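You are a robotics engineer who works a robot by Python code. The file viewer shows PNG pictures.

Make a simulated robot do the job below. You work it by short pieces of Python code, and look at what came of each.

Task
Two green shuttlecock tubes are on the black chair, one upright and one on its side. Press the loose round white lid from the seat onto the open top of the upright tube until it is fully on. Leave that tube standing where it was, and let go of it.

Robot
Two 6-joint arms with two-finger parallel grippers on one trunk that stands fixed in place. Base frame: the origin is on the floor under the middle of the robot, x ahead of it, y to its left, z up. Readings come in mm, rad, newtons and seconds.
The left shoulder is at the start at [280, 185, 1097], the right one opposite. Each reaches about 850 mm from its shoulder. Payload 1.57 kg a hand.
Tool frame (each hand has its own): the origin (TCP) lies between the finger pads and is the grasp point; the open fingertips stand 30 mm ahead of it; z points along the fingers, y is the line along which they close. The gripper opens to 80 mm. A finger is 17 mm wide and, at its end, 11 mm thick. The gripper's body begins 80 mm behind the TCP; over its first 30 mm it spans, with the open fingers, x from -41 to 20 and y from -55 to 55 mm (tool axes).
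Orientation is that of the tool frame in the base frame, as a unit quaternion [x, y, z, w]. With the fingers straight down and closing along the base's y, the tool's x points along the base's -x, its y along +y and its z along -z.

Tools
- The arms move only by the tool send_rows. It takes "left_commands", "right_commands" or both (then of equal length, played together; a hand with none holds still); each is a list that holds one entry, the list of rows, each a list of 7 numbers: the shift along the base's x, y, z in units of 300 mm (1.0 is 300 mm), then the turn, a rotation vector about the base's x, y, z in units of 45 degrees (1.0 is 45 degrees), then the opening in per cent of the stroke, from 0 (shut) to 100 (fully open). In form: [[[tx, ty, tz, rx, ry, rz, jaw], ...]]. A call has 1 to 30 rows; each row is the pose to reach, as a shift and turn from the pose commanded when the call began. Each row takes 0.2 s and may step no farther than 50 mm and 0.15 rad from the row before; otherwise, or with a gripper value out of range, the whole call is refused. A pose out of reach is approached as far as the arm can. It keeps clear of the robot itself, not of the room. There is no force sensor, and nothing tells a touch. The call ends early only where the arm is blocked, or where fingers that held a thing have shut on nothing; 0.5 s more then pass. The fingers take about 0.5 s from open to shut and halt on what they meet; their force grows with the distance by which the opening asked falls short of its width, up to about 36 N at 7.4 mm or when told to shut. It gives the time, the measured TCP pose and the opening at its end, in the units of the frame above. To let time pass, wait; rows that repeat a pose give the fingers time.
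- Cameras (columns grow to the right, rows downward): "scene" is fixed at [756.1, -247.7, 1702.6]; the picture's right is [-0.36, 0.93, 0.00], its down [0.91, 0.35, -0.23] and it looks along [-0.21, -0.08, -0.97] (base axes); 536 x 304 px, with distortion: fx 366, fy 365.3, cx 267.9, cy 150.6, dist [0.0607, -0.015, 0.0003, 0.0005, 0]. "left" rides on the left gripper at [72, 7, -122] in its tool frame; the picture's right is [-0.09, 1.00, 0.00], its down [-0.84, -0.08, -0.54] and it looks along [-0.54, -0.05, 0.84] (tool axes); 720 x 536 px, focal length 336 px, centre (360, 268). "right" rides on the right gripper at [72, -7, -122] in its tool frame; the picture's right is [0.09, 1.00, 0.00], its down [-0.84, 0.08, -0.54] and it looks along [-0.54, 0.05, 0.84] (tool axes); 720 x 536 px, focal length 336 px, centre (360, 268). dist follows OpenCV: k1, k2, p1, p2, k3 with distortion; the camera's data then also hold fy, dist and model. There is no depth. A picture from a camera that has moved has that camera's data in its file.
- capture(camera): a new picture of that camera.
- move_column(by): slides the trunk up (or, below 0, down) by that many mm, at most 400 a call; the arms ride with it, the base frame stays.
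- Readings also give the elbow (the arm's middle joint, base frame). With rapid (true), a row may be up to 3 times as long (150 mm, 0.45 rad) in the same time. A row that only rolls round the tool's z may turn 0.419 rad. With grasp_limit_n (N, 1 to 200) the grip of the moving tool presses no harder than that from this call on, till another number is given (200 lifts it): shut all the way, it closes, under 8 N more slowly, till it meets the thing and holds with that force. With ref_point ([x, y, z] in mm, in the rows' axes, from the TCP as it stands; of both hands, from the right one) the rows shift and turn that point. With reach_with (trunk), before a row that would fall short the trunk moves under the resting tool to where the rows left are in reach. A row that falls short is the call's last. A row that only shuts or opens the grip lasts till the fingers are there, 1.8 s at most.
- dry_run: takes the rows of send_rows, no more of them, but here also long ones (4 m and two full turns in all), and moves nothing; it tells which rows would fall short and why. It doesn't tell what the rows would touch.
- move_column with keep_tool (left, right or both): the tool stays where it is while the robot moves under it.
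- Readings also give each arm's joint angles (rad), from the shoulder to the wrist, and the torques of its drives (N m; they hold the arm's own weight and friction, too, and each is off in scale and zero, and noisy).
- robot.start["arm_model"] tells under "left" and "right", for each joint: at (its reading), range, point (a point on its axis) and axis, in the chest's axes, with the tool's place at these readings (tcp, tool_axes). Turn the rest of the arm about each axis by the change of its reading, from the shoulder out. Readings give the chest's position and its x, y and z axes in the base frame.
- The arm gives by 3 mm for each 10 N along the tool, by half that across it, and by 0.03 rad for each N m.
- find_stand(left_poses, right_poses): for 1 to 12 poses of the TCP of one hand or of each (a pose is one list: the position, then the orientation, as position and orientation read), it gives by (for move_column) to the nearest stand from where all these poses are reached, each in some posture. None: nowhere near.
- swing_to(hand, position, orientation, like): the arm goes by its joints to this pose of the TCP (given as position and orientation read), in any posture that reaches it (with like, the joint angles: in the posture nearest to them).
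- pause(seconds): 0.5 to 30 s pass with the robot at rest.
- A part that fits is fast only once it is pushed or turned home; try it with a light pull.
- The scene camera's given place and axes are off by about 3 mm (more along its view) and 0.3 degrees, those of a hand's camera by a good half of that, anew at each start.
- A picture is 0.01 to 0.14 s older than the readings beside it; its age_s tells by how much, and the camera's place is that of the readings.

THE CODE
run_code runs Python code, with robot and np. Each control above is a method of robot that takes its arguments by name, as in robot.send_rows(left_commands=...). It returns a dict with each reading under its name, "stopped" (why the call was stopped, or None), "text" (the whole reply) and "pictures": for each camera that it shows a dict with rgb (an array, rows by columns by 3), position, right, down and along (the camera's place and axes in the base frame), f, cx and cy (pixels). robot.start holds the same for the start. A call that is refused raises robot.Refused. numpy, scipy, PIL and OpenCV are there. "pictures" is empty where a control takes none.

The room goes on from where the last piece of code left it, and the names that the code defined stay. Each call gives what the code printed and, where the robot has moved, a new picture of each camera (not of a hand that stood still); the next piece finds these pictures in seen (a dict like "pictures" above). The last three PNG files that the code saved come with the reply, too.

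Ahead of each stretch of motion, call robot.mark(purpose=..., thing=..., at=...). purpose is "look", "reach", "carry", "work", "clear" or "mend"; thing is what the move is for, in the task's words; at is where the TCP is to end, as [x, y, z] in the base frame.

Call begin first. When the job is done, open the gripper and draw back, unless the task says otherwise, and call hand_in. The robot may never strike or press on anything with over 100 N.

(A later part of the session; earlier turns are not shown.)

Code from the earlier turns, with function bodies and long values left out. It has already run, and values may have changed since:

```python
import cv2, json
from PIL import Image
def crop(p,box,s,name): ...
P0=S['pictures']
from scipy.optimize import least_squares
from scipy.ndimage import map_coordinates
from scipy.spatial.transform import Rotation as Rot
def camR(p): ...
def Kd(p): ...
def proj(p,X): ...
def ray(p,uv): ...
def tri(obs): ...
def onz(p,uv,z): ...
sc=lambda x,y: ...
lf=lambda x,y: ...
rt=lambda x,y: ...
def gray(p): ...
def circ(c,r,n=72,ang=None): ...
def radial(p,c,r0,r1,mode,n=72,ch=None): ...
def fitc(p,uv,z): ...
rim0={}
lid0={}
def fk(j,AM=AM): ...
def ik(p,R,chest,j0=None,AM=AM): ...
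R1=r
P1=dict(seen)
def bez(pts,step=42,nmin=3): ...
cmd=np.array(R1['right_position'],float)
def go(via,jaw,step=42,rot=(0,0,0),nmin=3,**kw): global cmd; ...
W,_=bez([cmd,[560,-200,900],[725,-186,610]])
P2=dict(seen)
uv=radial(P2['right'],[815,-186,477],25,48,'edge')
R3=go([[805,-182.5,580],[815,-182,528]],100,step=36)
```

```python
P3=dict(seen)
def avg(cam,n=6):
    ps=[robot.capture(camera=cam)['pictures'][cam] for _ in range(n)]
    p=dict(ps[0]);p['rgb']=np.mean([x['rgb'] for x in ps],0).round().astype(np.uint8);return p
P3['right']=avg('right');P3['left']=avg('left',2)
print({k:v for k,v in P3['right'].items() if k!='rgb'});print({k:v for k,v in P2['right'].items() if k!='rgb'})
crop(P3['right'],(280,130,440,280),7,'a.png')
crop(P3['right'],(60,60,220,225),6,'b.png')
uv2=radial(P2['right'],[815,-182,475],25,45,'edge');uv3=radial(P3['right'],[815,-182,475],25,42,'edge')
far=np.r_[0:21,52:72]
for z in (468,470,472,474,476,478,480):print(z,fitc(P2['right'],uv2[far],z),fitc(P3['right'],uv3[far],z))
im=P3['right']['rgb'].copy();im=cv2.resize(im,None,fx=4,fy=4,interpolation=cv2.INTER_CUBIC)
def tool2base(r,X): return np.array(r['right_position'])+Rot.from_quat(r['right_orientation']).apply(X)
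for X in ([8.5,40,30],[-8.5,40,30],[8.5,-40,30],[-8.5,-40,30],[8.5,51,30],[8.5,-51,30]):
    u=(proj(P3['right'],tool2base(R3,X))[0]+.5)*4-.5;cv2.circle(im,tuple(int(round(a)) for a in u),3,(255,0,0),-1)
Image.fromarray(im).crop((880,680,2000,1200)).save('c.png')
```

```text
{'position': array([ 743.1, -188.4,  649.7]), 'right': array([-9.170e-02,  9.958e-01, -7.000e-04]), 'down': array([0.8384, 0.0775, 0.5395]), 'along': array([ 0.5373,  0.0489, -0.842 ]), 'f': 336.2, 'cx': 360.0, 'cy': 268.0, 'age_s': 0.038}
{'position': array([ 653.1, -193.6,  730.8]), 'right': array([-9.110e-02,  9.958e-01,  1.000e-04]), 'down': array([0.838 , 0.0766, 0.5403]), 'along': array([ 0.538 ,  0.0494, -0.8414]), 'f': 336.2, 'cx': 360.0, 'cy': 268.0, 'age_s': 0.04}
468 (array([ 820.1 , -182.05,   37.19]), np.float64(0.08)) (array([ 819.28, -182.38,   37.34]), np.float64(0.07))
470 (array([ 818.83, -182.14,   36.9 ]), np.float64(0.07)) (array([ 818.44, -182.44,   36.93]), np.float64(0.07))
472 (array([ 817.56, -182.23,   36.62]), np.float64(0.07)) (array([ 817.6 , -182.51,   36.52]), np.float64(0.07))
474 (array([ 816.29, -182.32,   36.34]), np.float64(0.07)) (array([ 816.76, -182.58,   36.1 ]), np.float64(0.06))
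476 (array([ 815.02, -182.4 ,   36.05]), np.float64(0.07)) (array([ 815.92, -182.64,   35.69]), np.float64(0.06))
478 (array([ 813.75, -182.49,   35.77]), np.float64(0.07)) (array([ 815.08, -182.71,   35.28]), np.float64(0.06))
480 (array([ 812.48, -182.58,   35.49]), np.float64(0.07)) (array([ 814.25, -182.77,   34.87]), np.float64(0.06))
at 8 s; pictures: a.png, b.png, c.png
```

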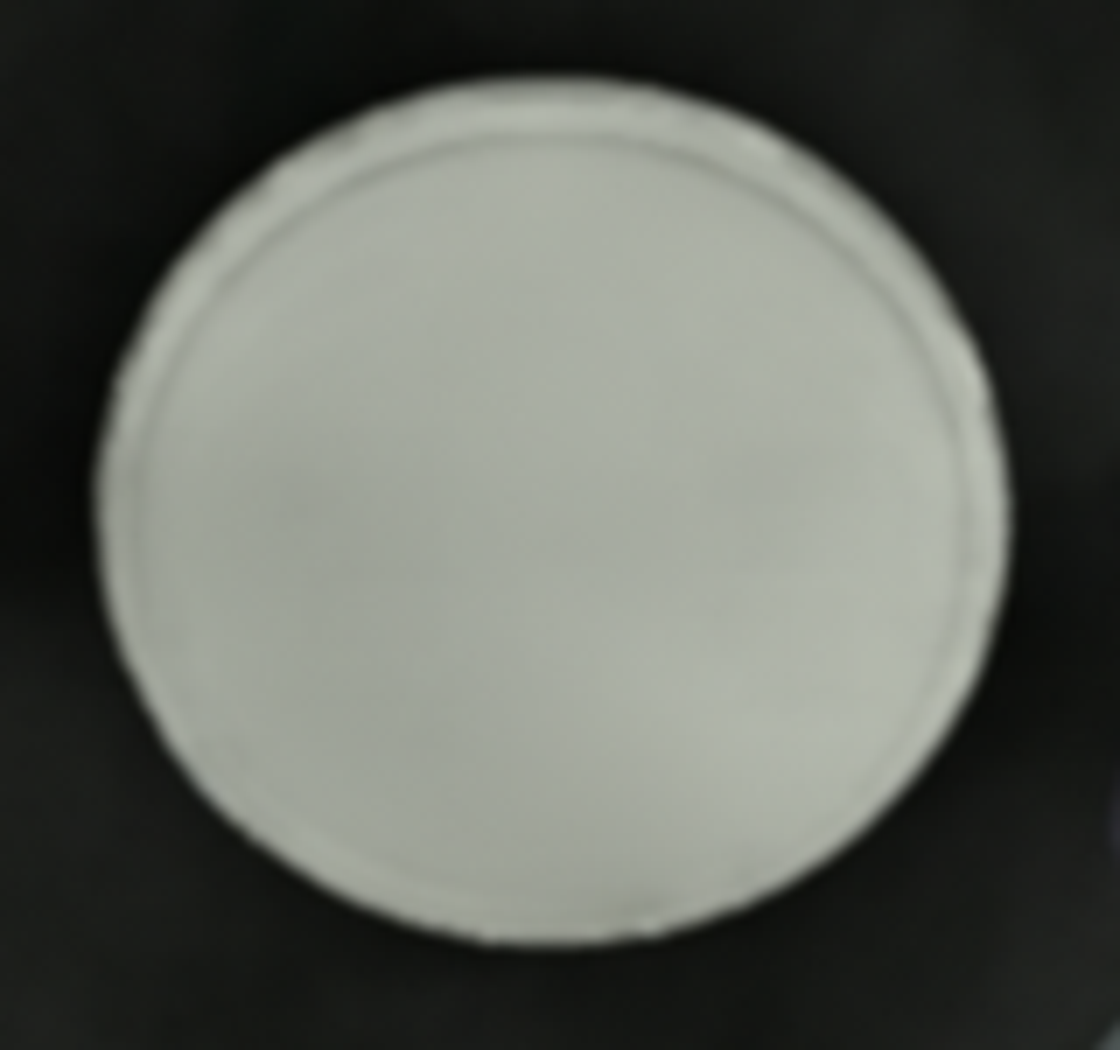

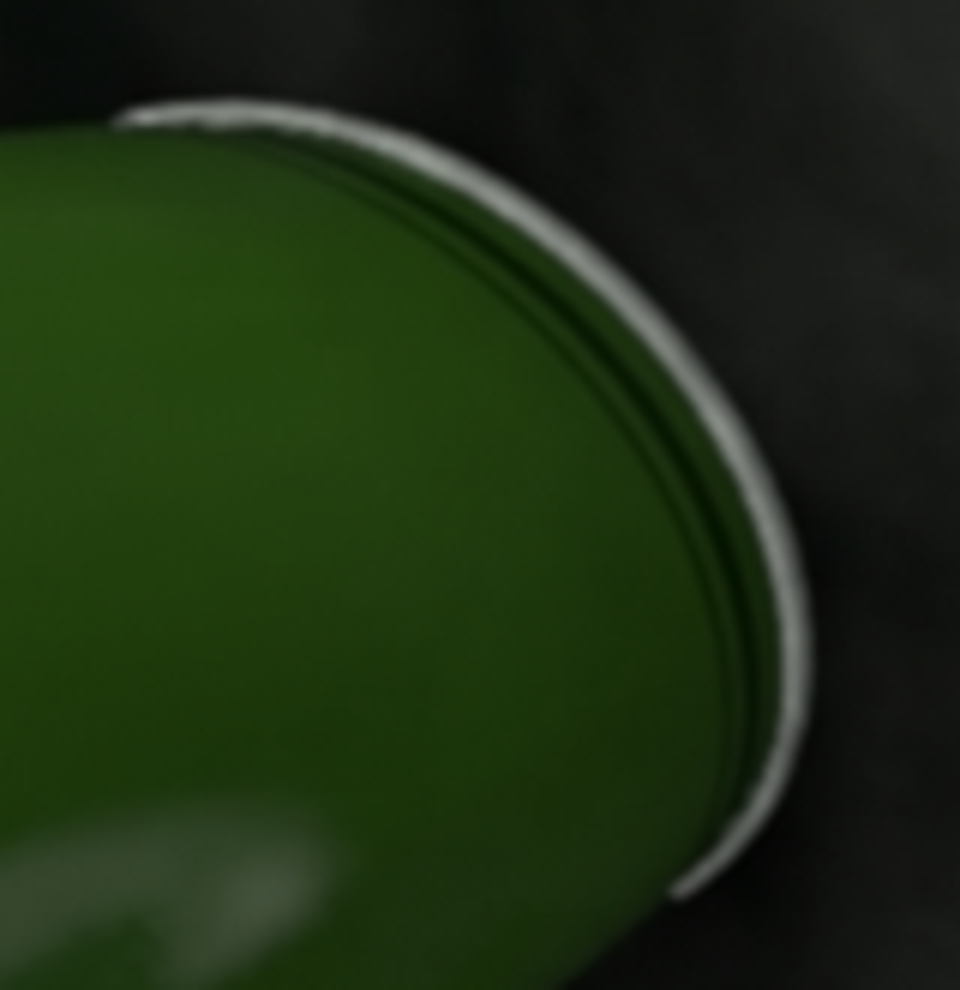

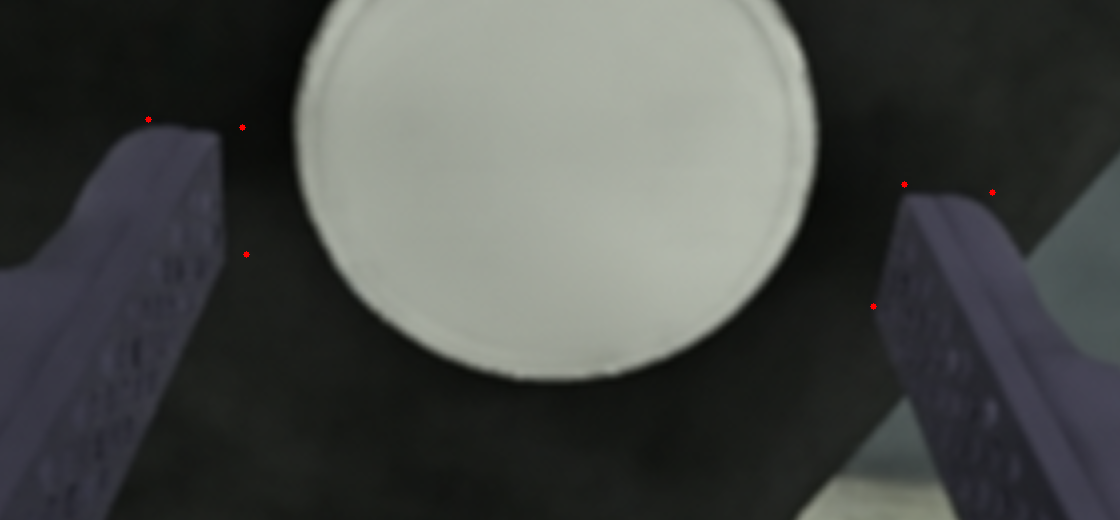

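```python
def radial2(p,c,r0,r1,mode,angs,ch=2):
    g=p['rgb'][...,ch].astype(float) if ch is not None else gray(p);out=[]
    rs=np.arange(r0,r1,0.05)
    for a in np.radians(angs):
        X=np.array(c)+np.c_[rs*np.cos(a),rs*np.sin(a),0*rs]
        uv=proj(p,X); v=map_coordinates(g,[uv[:,1],uv[:,0]],order=3)
        i={'ridge':np.argmax(v),'fall':np.argmin(np.gradient(v)),'rise':np.argmax(np.gradient(v))}[mode]
        out.append(uv[i])
    return np.array(out)
f2=radial2(P2['right'],[800,-309,460],28,45,'fall',np.arange(120,200,3),None)
f3=radial2(P3['right'],[800,-309,460],28,45,'fall',np.arange(45,185,3),None)
for z in (452,456,458,460,462,464,468):
    c,e=fitc(P3['right'],f3,z);X=onz(P2['right'],f2,z)
    print(z,c,e,'P2 resid',(np.hypot(X[:,0]-c[0],X[:,1]-c[1])-c[2])[::6].round(2))
# seat texture plane sweep
from scipy.ndimage import gaussian_filter
def ortho(p,xs,ys,z):
    X,Y=np.meshgrid(xs,ys,indexing='ij');uv=proj(p,np.c_[X.ravel(),Y.ravel(),np.full(X.size,z)])
    return map_coordinates(gray(p),[uv[:,1],uv[:,0]],order=1).reshape(X.shape)
for xs,ys in ((np.arange(730,775.),np.arange(-270,-150.)),(np.arange(740,800.),np.arange(-260,-225.)),(np.arange(760,800.),np.arange(-140,-105.))):
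    sc_=[]
    zs=np.arange(448,474)
    for z in zs:
        a,b=[ortho(p,xs,ys,z) for p in (P2['right'],P3['right'])]
        a,b=[gaussian_filter(t,1)-gaussian_filter(t,6) for t in (a,b)]
        sc_.append(np.corrcoef(a.ravel(),b.ravel())[0,1])
    print(zs[np.argmax(sc_)],np.round(sc_,2))
# near side of lid
for p in (P2['right'],P3['right']):
    u=radial2(p,[817.6,-182.4,472],34,43,'fall',[180,184,188],None)
    print([ (z,(817.6-onz(p,u,z)[:,0].mean()).round(1)) for z in (472,469,466,463,460,458)])
print([ (z,(817.6-onz(P2['right'],[305+52,218+10.3-.5],z)[:,0].mean()).round(1)) for z in (472,469,466,463,460,458)])
```

```text
452 [ 803.14 -317.17   37.66] 0.07 P2 resid [ 1.28  0.2  -0.47 -1.63 -2.69]
456 [ 801.92 -314.57   36.9 ] 0.07 P2 resid [ 1.14  0.43  0.14 -0.66 -1.42]
458 [ 801.31 -313.26   36.52] 0.07 P2 resid [ 1.08  0.56  0.45 -0.17 -0.78]
460 [ 800.71 -311.96   36.14] 0.07 P2 resid [ 1.04  0.71  0.79  0.34 -0.13]
462 [ 800.1  -310.66   35.76] 0.07 P2 resid [1.01 0.86 1.13 0.85 0.51]
464 [ 799.49 -309.36   35.38] 0.07 P2 resid [0.98 1.03 1.48 1.36 1.16]
468 [ 798.28 -306.75   34.61] 0.07 P2 resid [0.98 1.41 2.22 2.43 2.49]
455 [0.41 0.42 0.43 0.45 0.46 0.47 0.47 0.48 0.47 0.46 0.46 0.45 0.44 0.42
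 0.39 0.36 0.34 0.32 0.29 0.27 0.25 0.24 0.22 0.21 0.21 0.2 ]
448 [0.35 0.33 0.3  0.28 0.26 0.25 0.23 0.23 0.22 0.2  0.19 0.19 0.17 0.16
 0.15 0.14 0.13 0.11 0.1  0.09 0.08 0.07 0.06 0.05 0.04 0.03]
455 [0.76 0.78 0.79 0.81 0.83 0.85 0.85 0.86 0.85 0.84 0.82 0.79 0.77 0.73
 0.7  0.66 0.62 0.58 0.54 0.49 0.45 0.41 0.38 0.36 0.32 0.3 ]
[(472, np.float64(37.5)), (469, np.float64(36.0)), (466, np.float64(34.5)), (463, np.float64(33.0)), (460, np.float64(31.6)), (458, np.float64(30.6))]
[(472, np.float64(37.1)), (469, np.float64(36.5)), (466, np.float64(35.9)), (463, np.float64(35.2)), (460, np.float64(34.6)), (458, np.float64(34.2))]
[(472, np.float64(39.2)), (469, np.float64(37.8)), (466, np.float64(36.3)), (463, np.float64(34.9)), (460, np.float64(33.4)), (458, np.float64(32.4))]
at 8 s; pictures: none, as the robot has not moved
```

```python
tgt=np.array([816.7,-182.2,494.3])
robot.mark(purpose="reach",thing="loose round white lid",at=tgt.tolist())
d=(tgt-cmd)/300
rows=[[d[0]*a,d[1]*a,d[2]*b,0,0,0,100] for a,b in ((.6,.3),(1,.65),(1,.9),(1,1))]
rows+=[[*d,0,0,0,100],[*d,0,0,0,0]]
R4=robot.send_rows(right_commands=[[list(map(float,x)) for x in rows]],grasp_limit_n=15);cmd=tgt.copy();print(R4['text'])
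```

```text
time: 10.0
left_position: [631.5, -10.4, 1007.9]
left_orientation: [0.0, 1.0, 0.0, 0.0]
left_opening: 80.1
left_joint angles: [-0.51, 0.23, 0.0, 1.552, 0.0, 1.358, 0.51]
left_joint torques: [-0.68, -11.23, 0.0, -6.37, 0.12, -0.07, -0.1]
left_elbow: [377.3, 129.4, 1258.9]
right_position: [816.5, -182.9, 494.6]
right_orientation: [0.0, 1.0, 0.0, 0.0]
right_opening: 70.0
right_joint angles: [-0.005, 1.525, 0.0, 0.953, 0.0, 0.665, 0.005]
right_joint torques: [-0.12, -18.23, 0.0, -3.05, 0.0, -0.01, 0.01]
right_elbow: [609.3, -181.9, 927.7]
right joints allow a turn about the tool's z of: [2.967, -2.967]
trunk travel left (down, up): [-542.0, 448.0]
chest position: [278.7, -0.4, 947.7]
chest axes: [[1.0, 0.0, -0.0001], [0.0, 1.0, 0.0], [0.0001, 0.0, 1.0]]
at 10 s; pictures: scene, right
```

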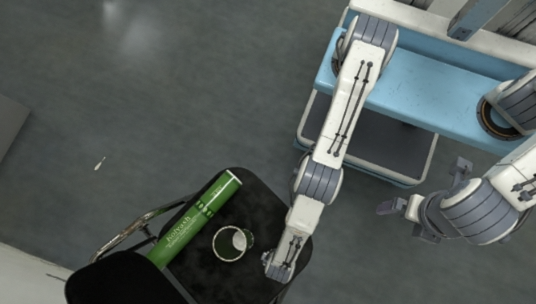

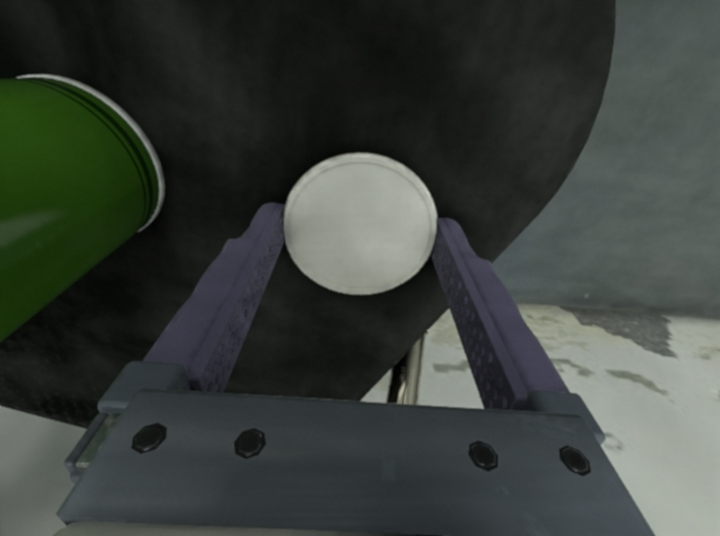

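```python
P4=dict(seen);P4['right']=avg('right')
print({k:v for k,v in P4['right'].items() if k!='rgb'})
crop(P4['right'],(240,135,490,310),5,'a.png')
uv4=radial(P4['right'],[817,-182.5,472],30,42,'edge')
far2=np.r_[0:14,21,22,50,51,59:72]
for z in (468,470,472,474,476,478):print(z,fitc(P2['right'],uv2[far],z),fitc(P3['right'],uv3[far],z),fitc(P4['right'],uv4[far],z))
f4=radial2(P4['right'],[800,-311,460],28,45,'fall',np.arange(45,180,3),None)
for z in (454,456,458,460,462,464):print(z,fitc(P3['right'],f3,z),fitc(P4['right'],f4,z))
```

```text
{'position': array([ 746.1, -188.4,  616.9]), 'right': array([-9.190e-02,  9.958e-01,  7.000e-04]), 'down': array([0.8375, 0.0768, 0.541 ]), 'along': array([ 0.5386,  0.0503, -0.841 ]), 'f': 336.2, 'cx': 360.0, 'cy': 268.0, 'age_s': 0.036}
468 (array([ 820.1 , -182.05,   37.19]), np.float64(0.08)) (array([ 819.28, -182.38,   37.34]), np.float64(0.07)) (array([ 821.56, -181.56,   37.65]), np.float64(0.08))
470 (array([ 818.83, -182.14,   36.9 ]), np.float64(0.07)) (array([ 818.44, -182.44,   36.93]), np.float64(0.07)) (array([ 820.54, -181.65,   37.14]), np.float64(0.08))
472 (array([ 817.56, -182.23,   36.62]), np.float64(0.07)) (array([ 817.6 , -182.51,   36.52]), np.float64(0.07)) (array([ 819.53, -181.75,   36.63]), np.float64(0.08))
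474 (array([ 816.29, -182.32,   36.34]), np.float64(0.07)) (array([ 816.76, -182.58,   36.1 ]), np.float64(0.06)) (array([ 818.52, -181.84,   36.13]), np.float64(0.08))
476 (array([ 815.02, -182.4 ,   36.05]), np.float64(0.07)) (array([ 815.92, -182.64,   35.69]), np.float64(0.06)) (array([ 817.5 , -181.93,   35.62]), np.float64(0.07))
478 (array([ 813.75, -182.49,   35.77]), np.float64(0.07)) (array([ 815.08, -182.71,   35.28]), np.float64(0.06)) (array([ 816.49, -182.02,   35.12]), np.float64(0.07))
454 (array([ 802.53, -315.87,   37.28]), np.float64(0.07)) (array([ 803.84, -317.36,   37.95]), np.float64(0.05))
456 (array([ 801.92, -314.57,   36.9 ]), np.float64(0.07)) (array([ 803.13, -315.78,   37.49]), np.float64(0.05))
458 (array([ 801.31, -313.26,   36.52]), np.float64(0.07)) (array([ 802.42, -314.19,   37.02]), np.float64(0.05))
460 (array([ 800.71, -311.96,   36.14]), np.float64(0.07)) (array([ 801.71, -312.61,   36.56]), np.float64(0.05))
462 (array([ 800.1 , -310.66,   35.76]), np.float64(0.07)) (array([ 801.  , -311.03,   36.09]), np.float64(0.04))
464 (array([ 799.49, -309.36,   35.38]), np.float64(0.07)) (array([ 800.29, -309.44,   35.62]), np.float64(0.04))
at 10 s; pictures: a.png
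```

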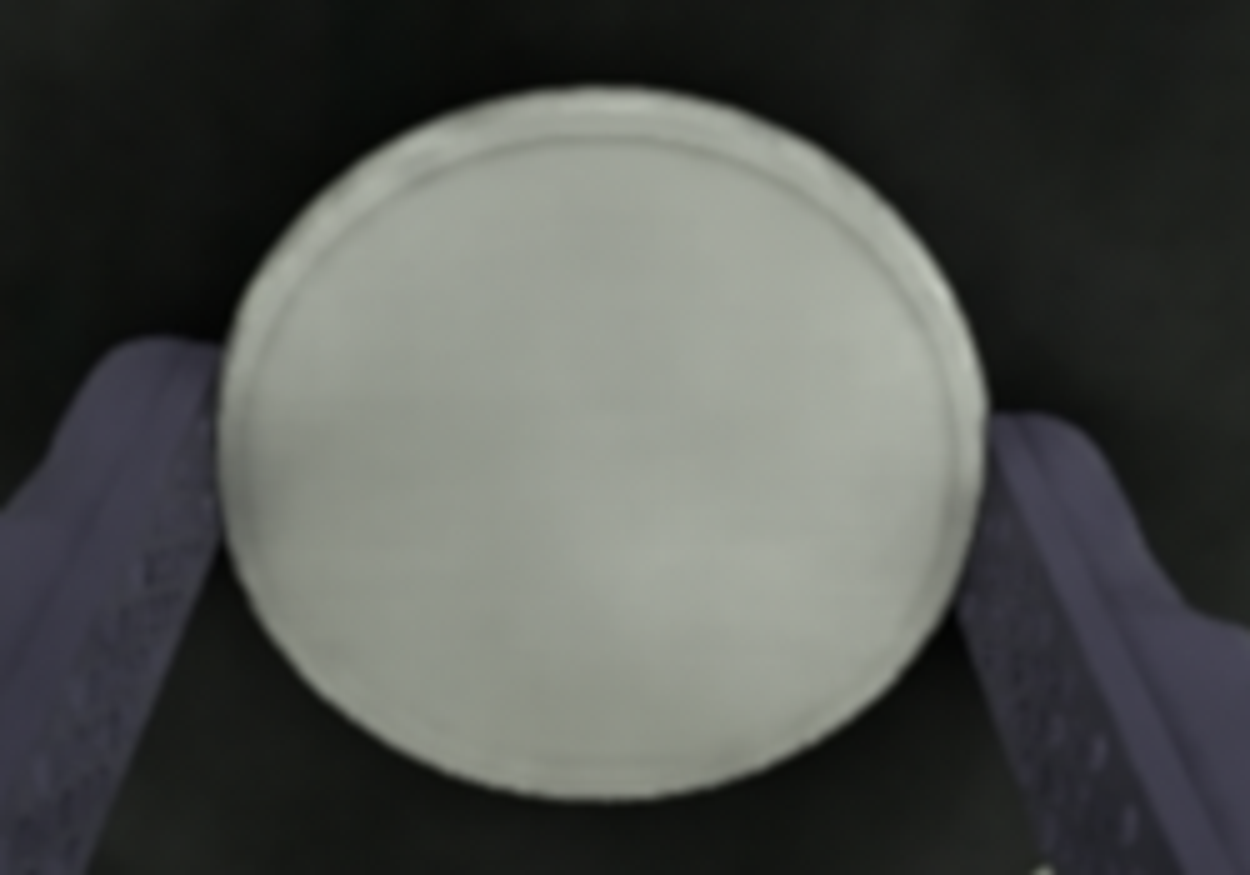

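```python
robot.mark(purpose="carry",thing="loose round white lid",at=[808,-200,982])
R5=go([[816,-180,700],[812,-178,940],[808,-200,982]],0,step=44)
```

```text
None 13.4 cmd [ 808. -200.  982.] 
right_position [806.1, -199.2, 981.1] 
right_orientation [0.0, 1.0, 0.0, 0.0] 
right_opening 70.0 
right_joint angles [0.026, 0.677, 0.0, 0.929, 0.0, 1.536, -0.026] 
right_joint torques [0.01, -15.17, 0.01, -4.52, -0.04, 0.2, -0.04] 
right_elbow [514.2, -187.8, 1182.7] 
right joints allow a turn about the tool's z of [2.967, -2.967] 
chest position [278.7, -0.4, 947.7]
at 13 s; pictures: scene, right
```

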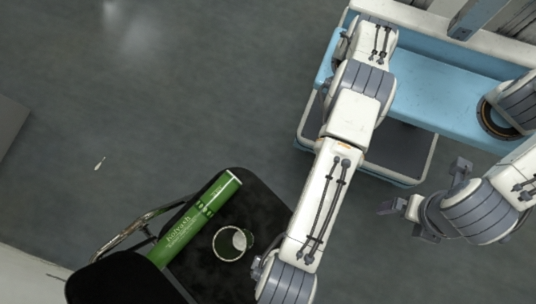

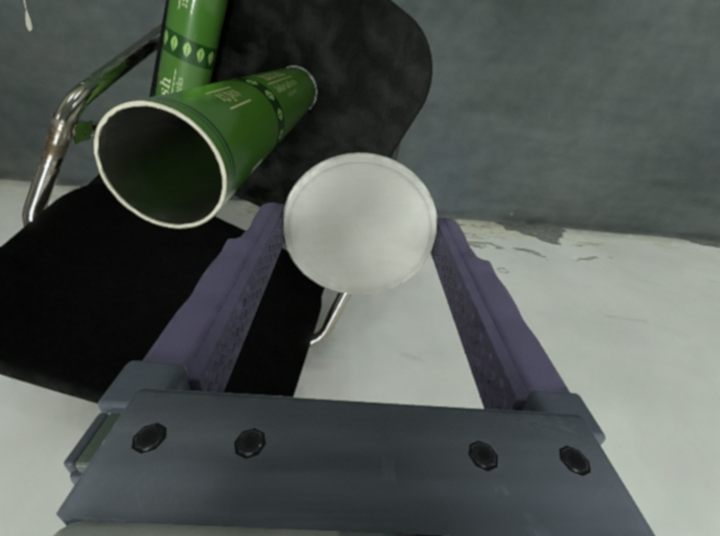

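```python
P5=dict(seen);P5['right']=avg('right');P5['left']=avg('left')
print({k:v for k,v in P5['right'].items() if k!='rgb'})
crop(P5['right'],(80,85,250,240),6,'a.png')
Image.fromarray(P5['left']['rgb']).resize((1440,1072),Image.BICUBIC).save('b.png')
A=np.arange(0,360,5)
r5=radial2(P5['right'],[800,-311,917],26,42,'ridge',A)
r5o=radial2(P5['right'],[800,-311,917],26,42,'fall',A);r5i=radial2(P5['right'],[800,-311,917],26,42,'rise',A)
r1l=radial2(P1['left'],[800,-311,917],24,44,'ridge',A)
for z in (910,913,916,919,922):
    print(z,'R5',fitc(P5['right'],r5,z)[0],fitc(P5['right'],r5o,z)[0],fitc(P5['right'],r5i,z)[0],'R0',fitc(P0['right'],rim0['right'],z)[0],'L0',fitc(P0['left'],rim0['left'],z)[0],'L1',fitc(P1['left'],r1l,z)[0])
```

```text
{'position': array([ 734.6, -206. , 1104.1]), 'right': array([-0.0919,  0.9957, -0.0011]), 'down': array([0.8369, 0.0778, 0.5418]), 'along': array([ 0.5396,  0.0489, -0.8405]), 'f': 336.2, 'cx': 360.0, 'cy': 268.0, 'age_s': 0.032}
910 R5 [ 803.01 -315.31   35.33] [ 803.05 -315.18   36.64] [ 802.91 -315.27   34.  ] R0 [ 807.96 -306.61   34.95] L0 [ 804.45 -317.71   34.59] L1 [ 806.38 -319.56   35.  ]
913 R5 [ 801.95 -313.62   34.78] [ 802.   -313.49   36.07] [ 801.86 -313.58   33.47] R0 [ 804.66 -307.57   34.67] L0 [ 802.45 -315.17   34.31] L1 [ 803.01 -315.26   34.53]
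916 R5 [ 800.89 -311.93   34.24] [ 800.94 -311.81   35.5 ] [ 800.8  -311.89   32.95] R0 [ 801.37 -308.52   34.38] L0 [ 800.46 -312.63   34.03] L1 [ 799.64 -310.96   34.05]
919 R5 [ 799.83 -310.24   33.69] [ 799.88 -310.12   34.94] [ 799.75 -310.21   32.42] R0 [ 798.08 -309.48   34.1 ] L0 [ 798.47 -310.09   33.75] L1 [ 796.27 -306.67   33.57]
922 R5 [ 798.78 -308.55   33.15] [ 798.82 -308.43   34.37] [ 798.69 -308.52   31.89] R0 [ 794.78 -310.44   33.81] L0 [ 796.47 -307.56   33.47] L1 [ 792.9  -302.37   33.1 ]
at 13 s; pictures: a.png, b.png
```

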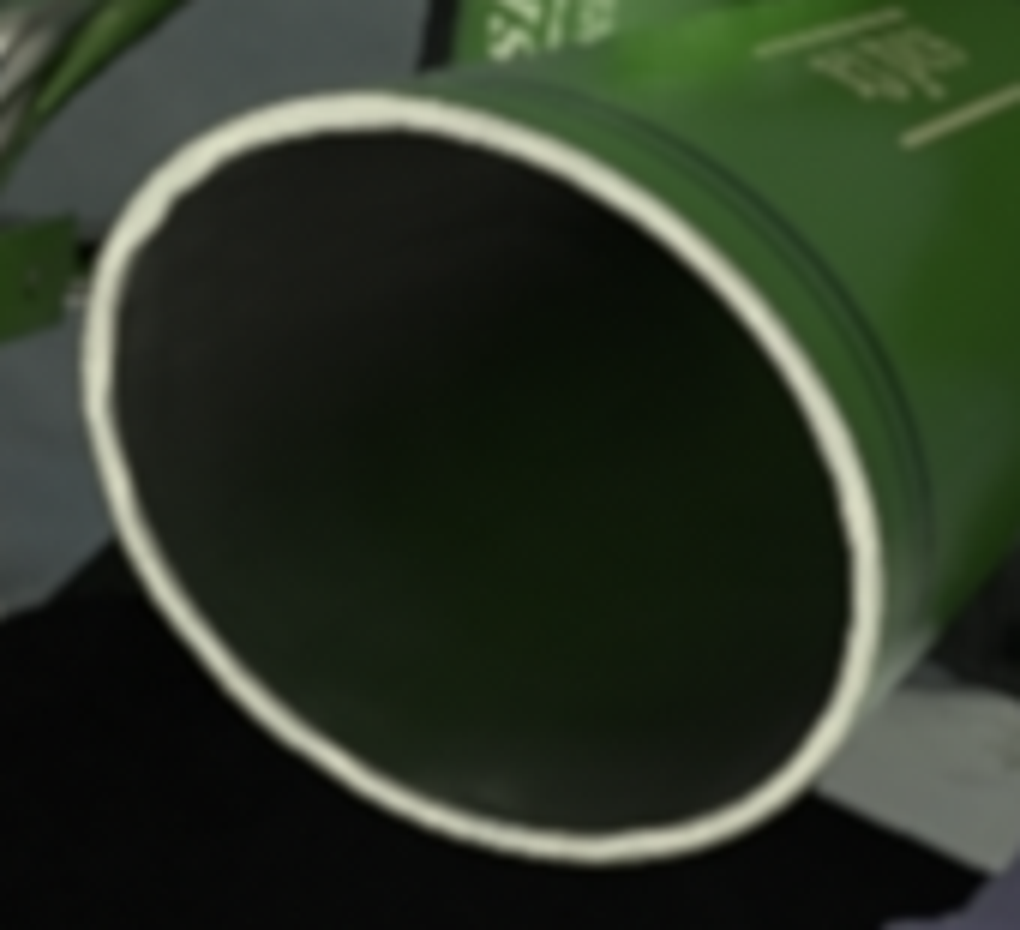

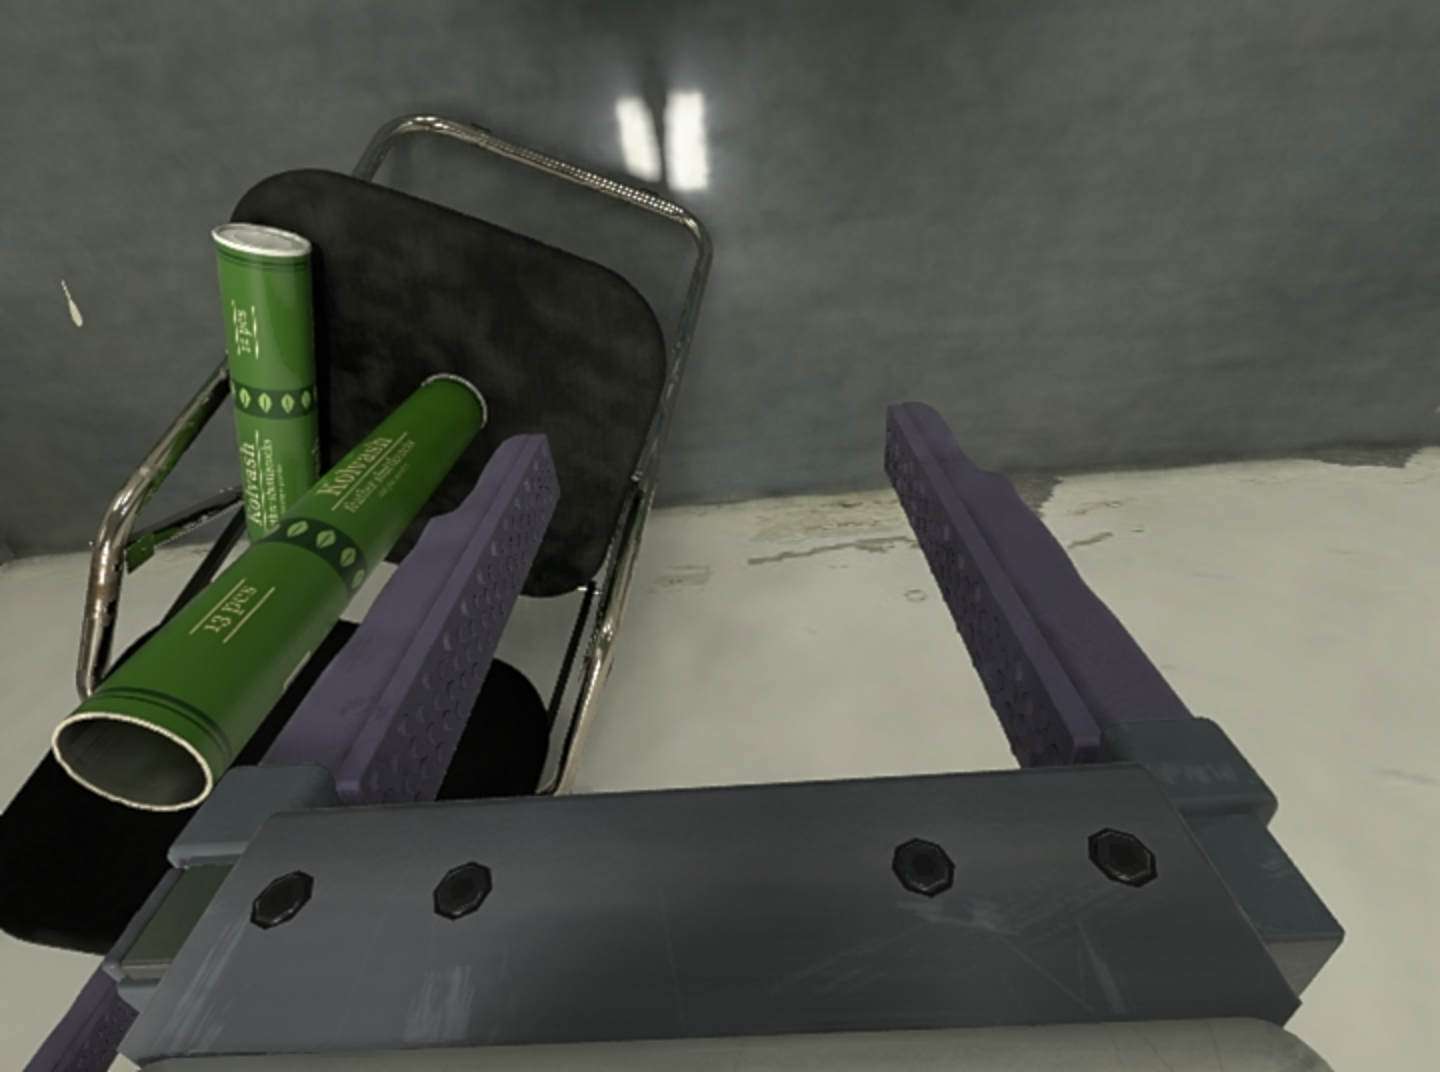

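```python
robot.mark(purpose="carry",thing="loose round white lid",at=[799.5,-311.5,966])
R6=go([[803,-270,986],[799.5,-311.5,986],[799.5,-311.5,966]],0,step=26)
P6={'right':avg('right'),'left':avg('left')}
print({k:v for k,v in P6['right'].items() if k!='rgb'})
crop(P6['right'],(240,115,490,310),5,'a.png')
crop(P6['left'],(0,320,150,480),6,'b.png')
```

```text
None 15.3 cmd [ 799.5 -311.5  966. ] 
right_position [798.7, -311.9, 964.2] 
right_orientation [0.0, 1.0, 0.0, 0.0] 
right_opening 70.0 
right_joint angles [0.239, 0.712, 0.0, 0.922, 0.0, 1.508, -0.239] 
right_joint torques [0.12, -16.47, 0.04, -4.05, -0.07, -0.02, -0.04] 
right_elbow [513.3, -243.9, 1173.3] 
right joints allow a turn about the tool's z of [3.142, -2.618] 
chest position [278.7, -0.4, 947.7]
{'position': array([ 727.5, -317.8, 1086.7]), 'right': array([-9.150e-02,  9.958e-01, -1.000e-04]), 'down': array([0.8358, 0.0769, 0.5435]), 'along': array([ 0.5412,  0.0497, -0.8394]), 'f': 336.2, 'cx': 360.0, 'cy': 268.0, 'age_s': 0.03}
at 15 s; pictures: scene, right, a.png, b.png
```

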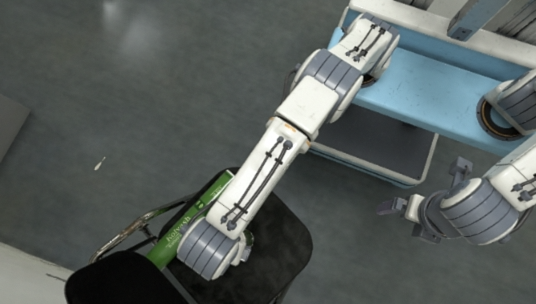

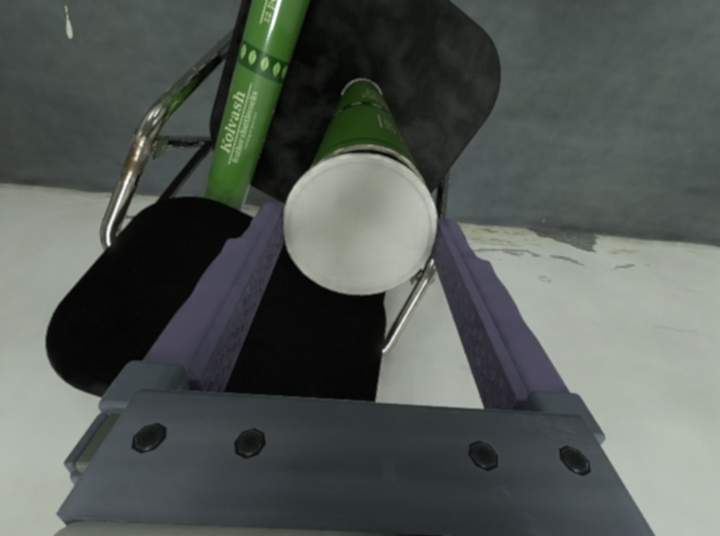

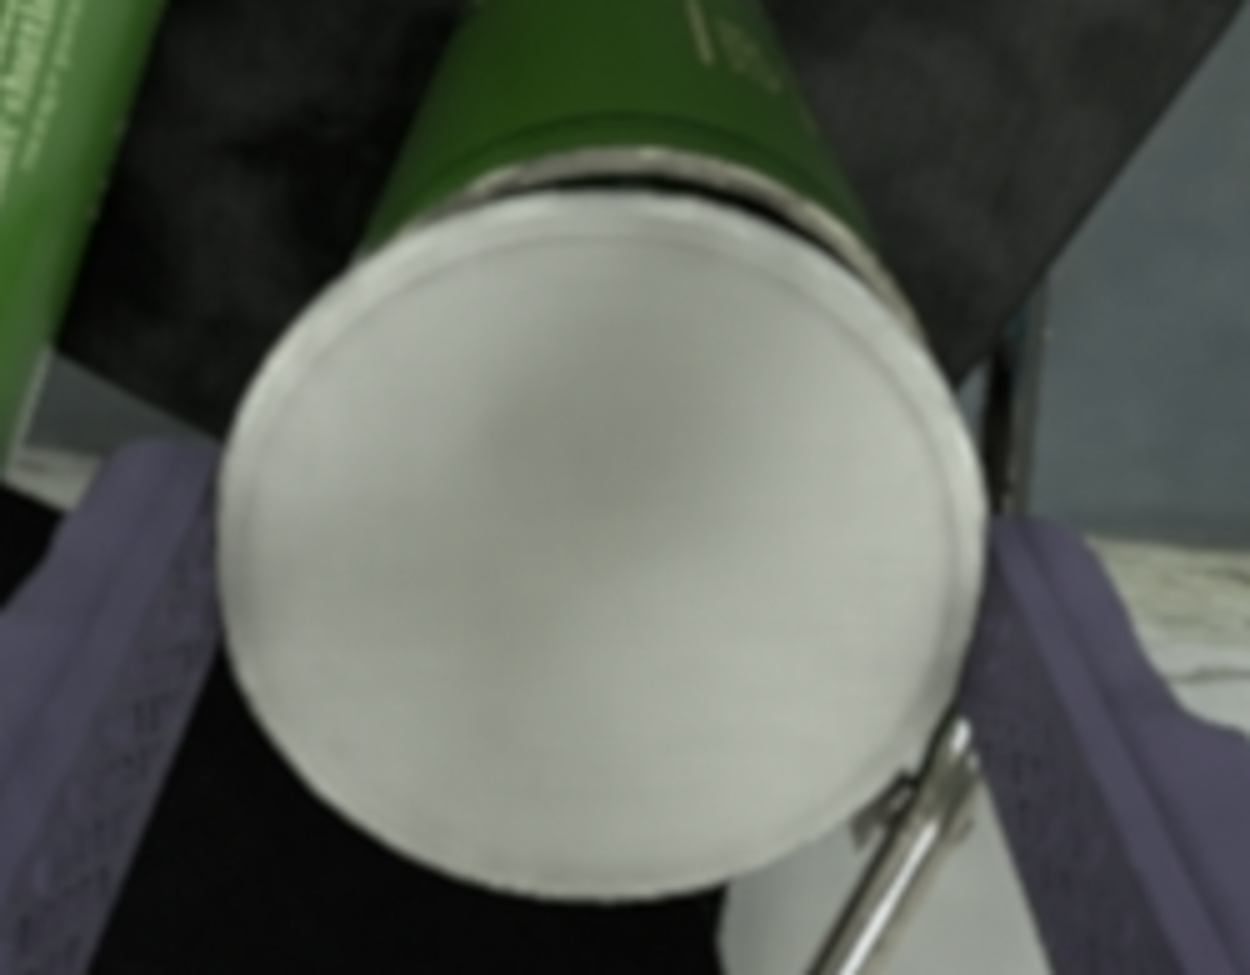

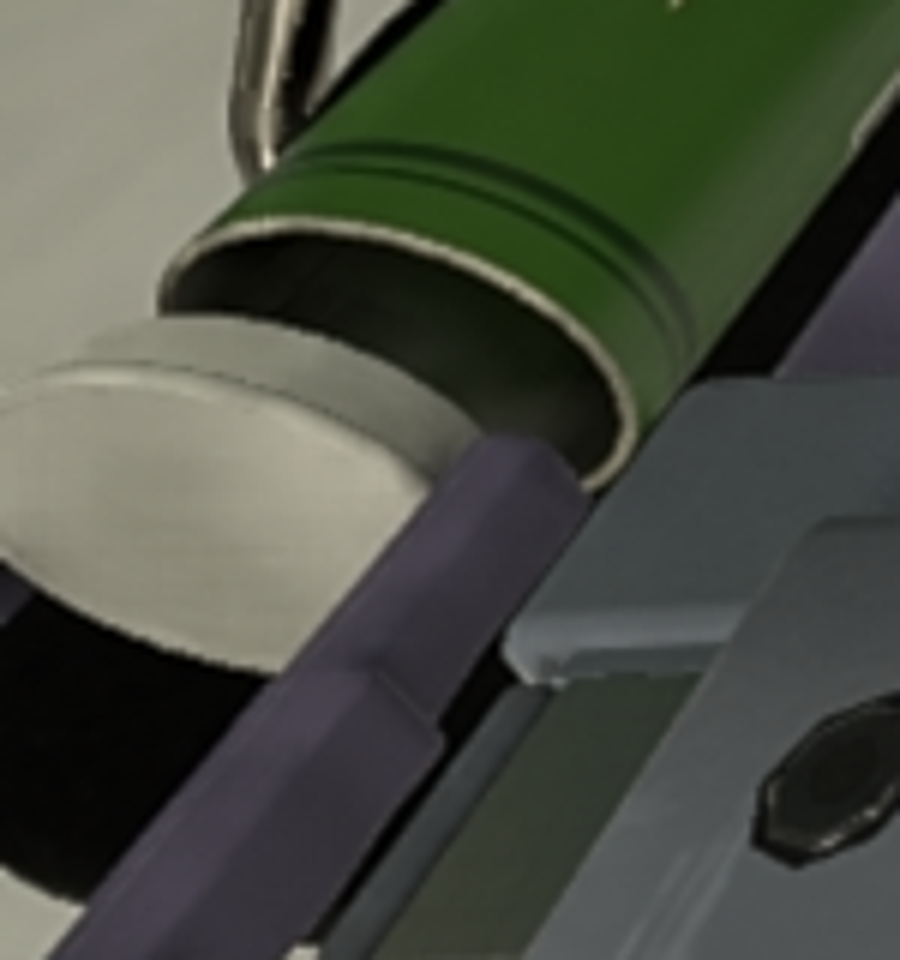

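```python
def fitc_r(p,uv,z,r):
    X=onz(p,uv,z);f=lambda q:np.hypot(X[:,0]-q[0],X[:,1]-q[1])-r
    s=least_squares(f,[800,-311],loss='soft_l1',f_scale=.3);return s.x.round(2),np.median(abs(s.fun)).round(2)
p=P6['right']
lidcam=camR(P4['right'])@(np.array([819.53,-181.75,472])-P4['right']['position'])
def lidpos(p): return p['position']+camR(p).T@lidcam
L=lidpos(p);print('lid',L)
r6=radial2(p,[800.7,-311.3,916.5],33.5,39,'fall',np.arange(128,212,3))
for z,r in ((913,36.07),(916,35.5),(917.5,35.22),(919,34.94)):print(z,fitc_r(p,r6,z,r),fitc(P5['right'],r5o,z)[0])
def overlay(p,box,s,circles,name):
    im=np.array(Image.fromarray(p['rgb']).crop(box).resize(((box[2]-box[0])*s,(box[3]-box[1])*s),Image.BICUBIC))
    for c,r,col in circles:
        for u in (proj(p,circ(c,r,90))-box[:2]+.5)*s-.5: cv2.circle(im,(int(round(u[0])),int(round(u[1]))),1,col,-1)
    Image.fromarray(im).save(name)
off=np.array([799.1,-310.25,916.5])-[800.7,-311.5,916.5]
overlay(P6['left'],(0,335,125,445),9,[([799.1,-310.25,916.5],34,(255,0,0)),(L+off,36.3,(0,0,255)),(L+off-[0,0,3],36.3,(0,255,255)),(L+off-[0,0,14],32.5,(255,255,0))],'a.png')
```

```text
lid [ 801.37627799 -311.25187885  942.0223754 ]
913 (array([ 802.12, -309.16]), np.float64(0.17)) [ 802.   -313.49   36.07]
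916 (array([ 800.89, -309.32]), np.float64(0.17)) [ 800.94 -311.81   35.5 ]
917.5 (array([ 800.28, -309.4 ]), np.float64(0.17)) [ 800.41 -310.96   35.22]
919 (array([ 799.67, -309.48]), np.float64(0.17)) [ 799.88 -310.12   34.94]
at 15 s; pictures: a.png
```

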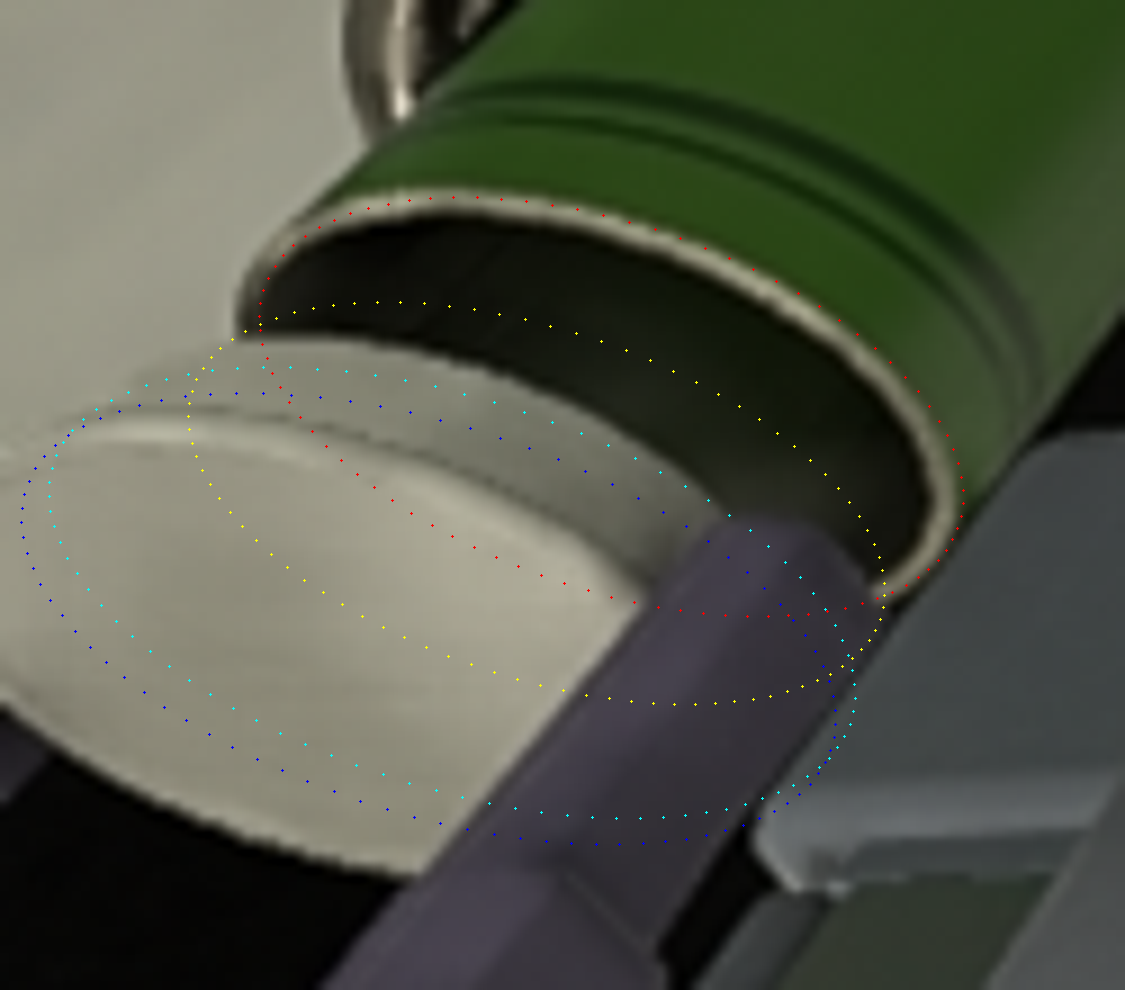

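```python
pl=P6['left'];pr=P6['right']
def snap(p,pts,mode,w=2.0,ch=None):
    # pts: rough polyline in px; refine along the normal
    from scipy.interpolate import splprep,splev
    pts=np.array(pts,float);tck,_=splprep(pts.T,s=0,k=min(3,len(pts)-1));t=np.linspace(0,1,25)
    c=np.array(splev(t,tck)).T;d=np.array(splev(t,tck,der=1)).T;n=np.c_[-d[:,1],d[:,0]];n/=np.linalg.norm(n,axis=1)[:,None]
    g=gray(p) if ch is None else p['rgb'][...,ch].astype(float);s=np.arange(-w,w,.05);o=[]
    for a,b in zip(c,n):
        u=a+s[:,None]*b;v=map_coordinates(g,[u[:,1],u[:,0]],order=3,mode='nearest')
        i={'edge':np.argmax(abs(np.gradient(v))),'ridge':np.argmax(v),'valley':np.argmax(np.gradient(np.gradient(v)))}[mode];o.append(u[i])
    return np.array(o)
cv=lambda pts:(np.array(pts)+.5)/9-.5+[0,335]
e_rim=snap(pl,cv([(246,315),(275,255),(350,212),(450,200),(600,225),(750,285),(870,370),(935,460),(940,530),(900,585)]),'ridge',ch=2)
e_plug=snap(pl,cv([(275,337),(350,338),(450,358),(560,402),(650,452),(710,502)]),'edge')
e_fl=snap(pl,cv([(130,410),(200,409),(300,422),(400,452),(500,495),(590,552)]),'valley',1.2)
e_far=snap(pl,cv([(60,745),(150,797),(250,840),(330,864),(405,876)]),'edge')
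e_rl=np.vstack([radial2(pr,L,33,40,'fall',np.arange(-70,25,4),None),radial2(pr,L,33,40,'fall',np.r_[65:118:4,240:285:4],None)])
def cres(p,uv,c,r):
    C=proj(p,circ(c,r,720));o=[]
    ctr=C.mean(0)
    for u in uv:
        i=np.argmin(((C-u)**2).sum(1));t=C[(i+1)%720]-C[i-1];n=np.array([t[1],-t[0]])/np.linalg.norm(t)
        if n@(C[i]-ctr)<0:n=-n
        o.append(n@(u-C[i]))
    return np.array(o)
def adj(p,w,t):
    R=Rot.from_rotvec(w);o=dict(p)
    for k in('right','down','along'):o[k]=R.apply(p[k])
    o['position']=p['position']+t;return o
def F(x):
    rim=x[:3];lid=x[3:6];rr,rl,rp,tf,tp=x[6:11]
    l=adj(pl,x[11:14]*.003,x[14:17]*1.5);p5=adj(P5['right'],x[17:20]*.002,x[20:23]*.8)
    return np.r_[cres(l,e_rim,rim,rr),cres(l,e_plug,lid-[0,0,tp],rp),cres(l,e_fl,lid-[0,0,tf],rl),cres(l,e_far,lid,rl-.4),
      cres(pr,e_rl,lid-[0,0,.5],rl+.15),cres(pr,r6,rim,rr+1.2),cres(p5,r5,rim,rr),.5*x[11:23],(rp-(rr-1.5))*.5]
x0=np.r_[800.7,-310,916.5,801,-311,944,34,36,32.5,3,14,np.zeros(12)]
s=least_squares(F,x0,diff_step=None,x_scale=1.0);print(s.x.round(2),np.std(s.fun));print('lid-rim',(s.x[3:6]-s.x[:3]).round(2))
C=np.linalg.inv(s.jac.T@s.jac)*.25;D=np.zeros((3,23));D[:,:3]=-np.eye(3);D[:,3:6]=np.eye(3);print(np.sqrt(np.diag(D@C@D.T)))
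X6=x=s.x;l=adj(pl,x[11:14]*.003,x[14:17]*1.5);LCAM=l
overlay(l,(0,335,125,445),9,[(x[:3],x[6],(255,0,0)),(x[3:6],x[7],(0,0,255)),(x[3:6]-[0,0,x[9]],x[7],(0,255,255)),(x[3:6]-[0,0,x[10]],x[8],(255,255,0))],'a.png')
```

```text
[ 8.0089e+02 -3.1053e+02  9.1599e+02  7.9837e+02 -3.1156e+02  9.4785e+02
  3.4080e+01  3.5470e+01  3.2090e+01  3.0000e+00  1.4120e+01  3.8000e-01
  1.1000e-01  8.9000e-01  1.2500e+00  2.6000e-01 -6.1000e-01  5.5000e-01
  2.9000e-01  2.5000e-01  4.0000e-01  9.0000e-01 -7.2000e-01] 0.7411594230349768
lid-rim [-2.51 -1.03 31.86]
[0.28918301 0.11891527 0.32574925]
at 15 s; pictures: a.png
```

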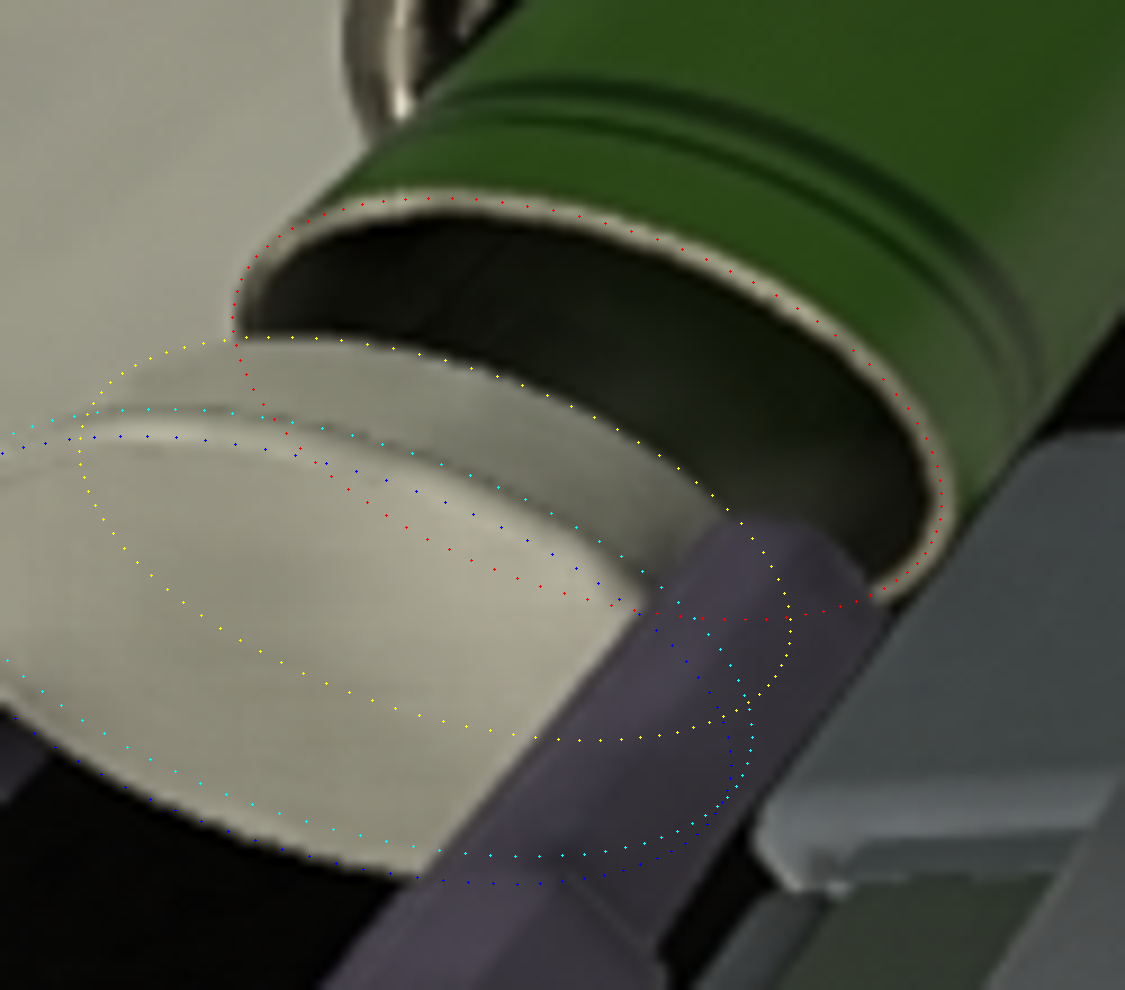

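```python
ns=[len(a) for a in (e_rim,e_plug,e_fl,e_far,e_rl,r6,r5)]
def rep(s):
    i=0
    for n,k in zip(ns,'e_rim,e_plug,e_fl,e_far,e_rl,r6,r5'.split(',')):print(k,s.fun[i:i+n][::2].round(1));i+=n
    print(np.array2string(s.x,precision=2,suppress_small=True));print('lid-rim',(s.x[3:6]-s.x[:3]).round(2))
s=least_squares(F,x0,loss='cauchy',f_scale=.4);rep(s)
x=s.x;l=adj(pl,x[11:14]*.003,x[14:17]*1.5)
overlay(l,(0,335,125,445),9,[(x[:3],x[6],(255,0,0)),(x[3:6],x[7],(0,0,255)),(x[3:6]-[0,0,x[9]],x[7],(0,255,255)),(x[3:6]-[0,0,x[10]],x[8],(255,255,0))],'a.png')
overlay(pr,(265,125,455,305),6,[(x[:3],x[6],(255,0,0)),(x[3:6],x[7],(0,0,255)),(x[3:6]-[0,0,x[9]],x[7],(0,255,255))],'b.png')
```

```text
e_rim [ 0.3  0.7 -0.3  0.1 -0.   0.1  0.1  0.1 -0.   0.1 -0.2  0.1  0.1]
e_plug [-0.3 -0.1  0.1  0.  -0.   0.1  0.3 -0.   0.  -0.  -0.1 -0.  -0.2]
e_fl [-0.1 -0.1  0.1 -0.3  0.2  0.3 -0.3 -0.1  0.   0.2 -0.  -0.  -0.4]
e_far [-0.2 -0.2 -0.1  0.  -0.1  0.1  0.   0.1  0.1  0.2  0.3 -0.1  0. ]
e_rl [ 0.1  0.  -0.1  0.2 -0.1  0.  -0.  -0.1 -0.  -0.2 -0.1  0.1  2.6  0.5
  0.  -0.3 -0.3 -0.2  1.3  1.1  0.5 -0.  -1.2 -1.5 -1.1]
r6 [-0.1 -5.3 -6.2 -6.7 -0.1  0.   0.1  0.2  0.1 -0.1  0.1 -0.   0.  -0. ]
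r5 [ 0.  -0.5  0.   0.  -0.  -0.1  0.1 -0.1 -0.2  0.4  0.4  0.2 -0.  -0.1
 -0.  -0.2 -0.1 -0.   0.4 -0.1 -0.3  0.2  0.3 -0.1  0.1 -0.8  0.2 -0.7
  0.3  0.2 -0.1  0.1 -0.4  0.2  0.1  0.1]
[ 800.31 -309.05  917.03  798.56 -311.72  947.64   34.03   35.46   31.56
    2.78   14.23    0.89    0.37    0.17    2.35    0.05   -0.47    0.18
    0.17    0.     -0.13    2.7    -0.1 ]
lid-rim [-1.75 -2.67 30.61]
at 15 s; pictures: a.png, b.png
```

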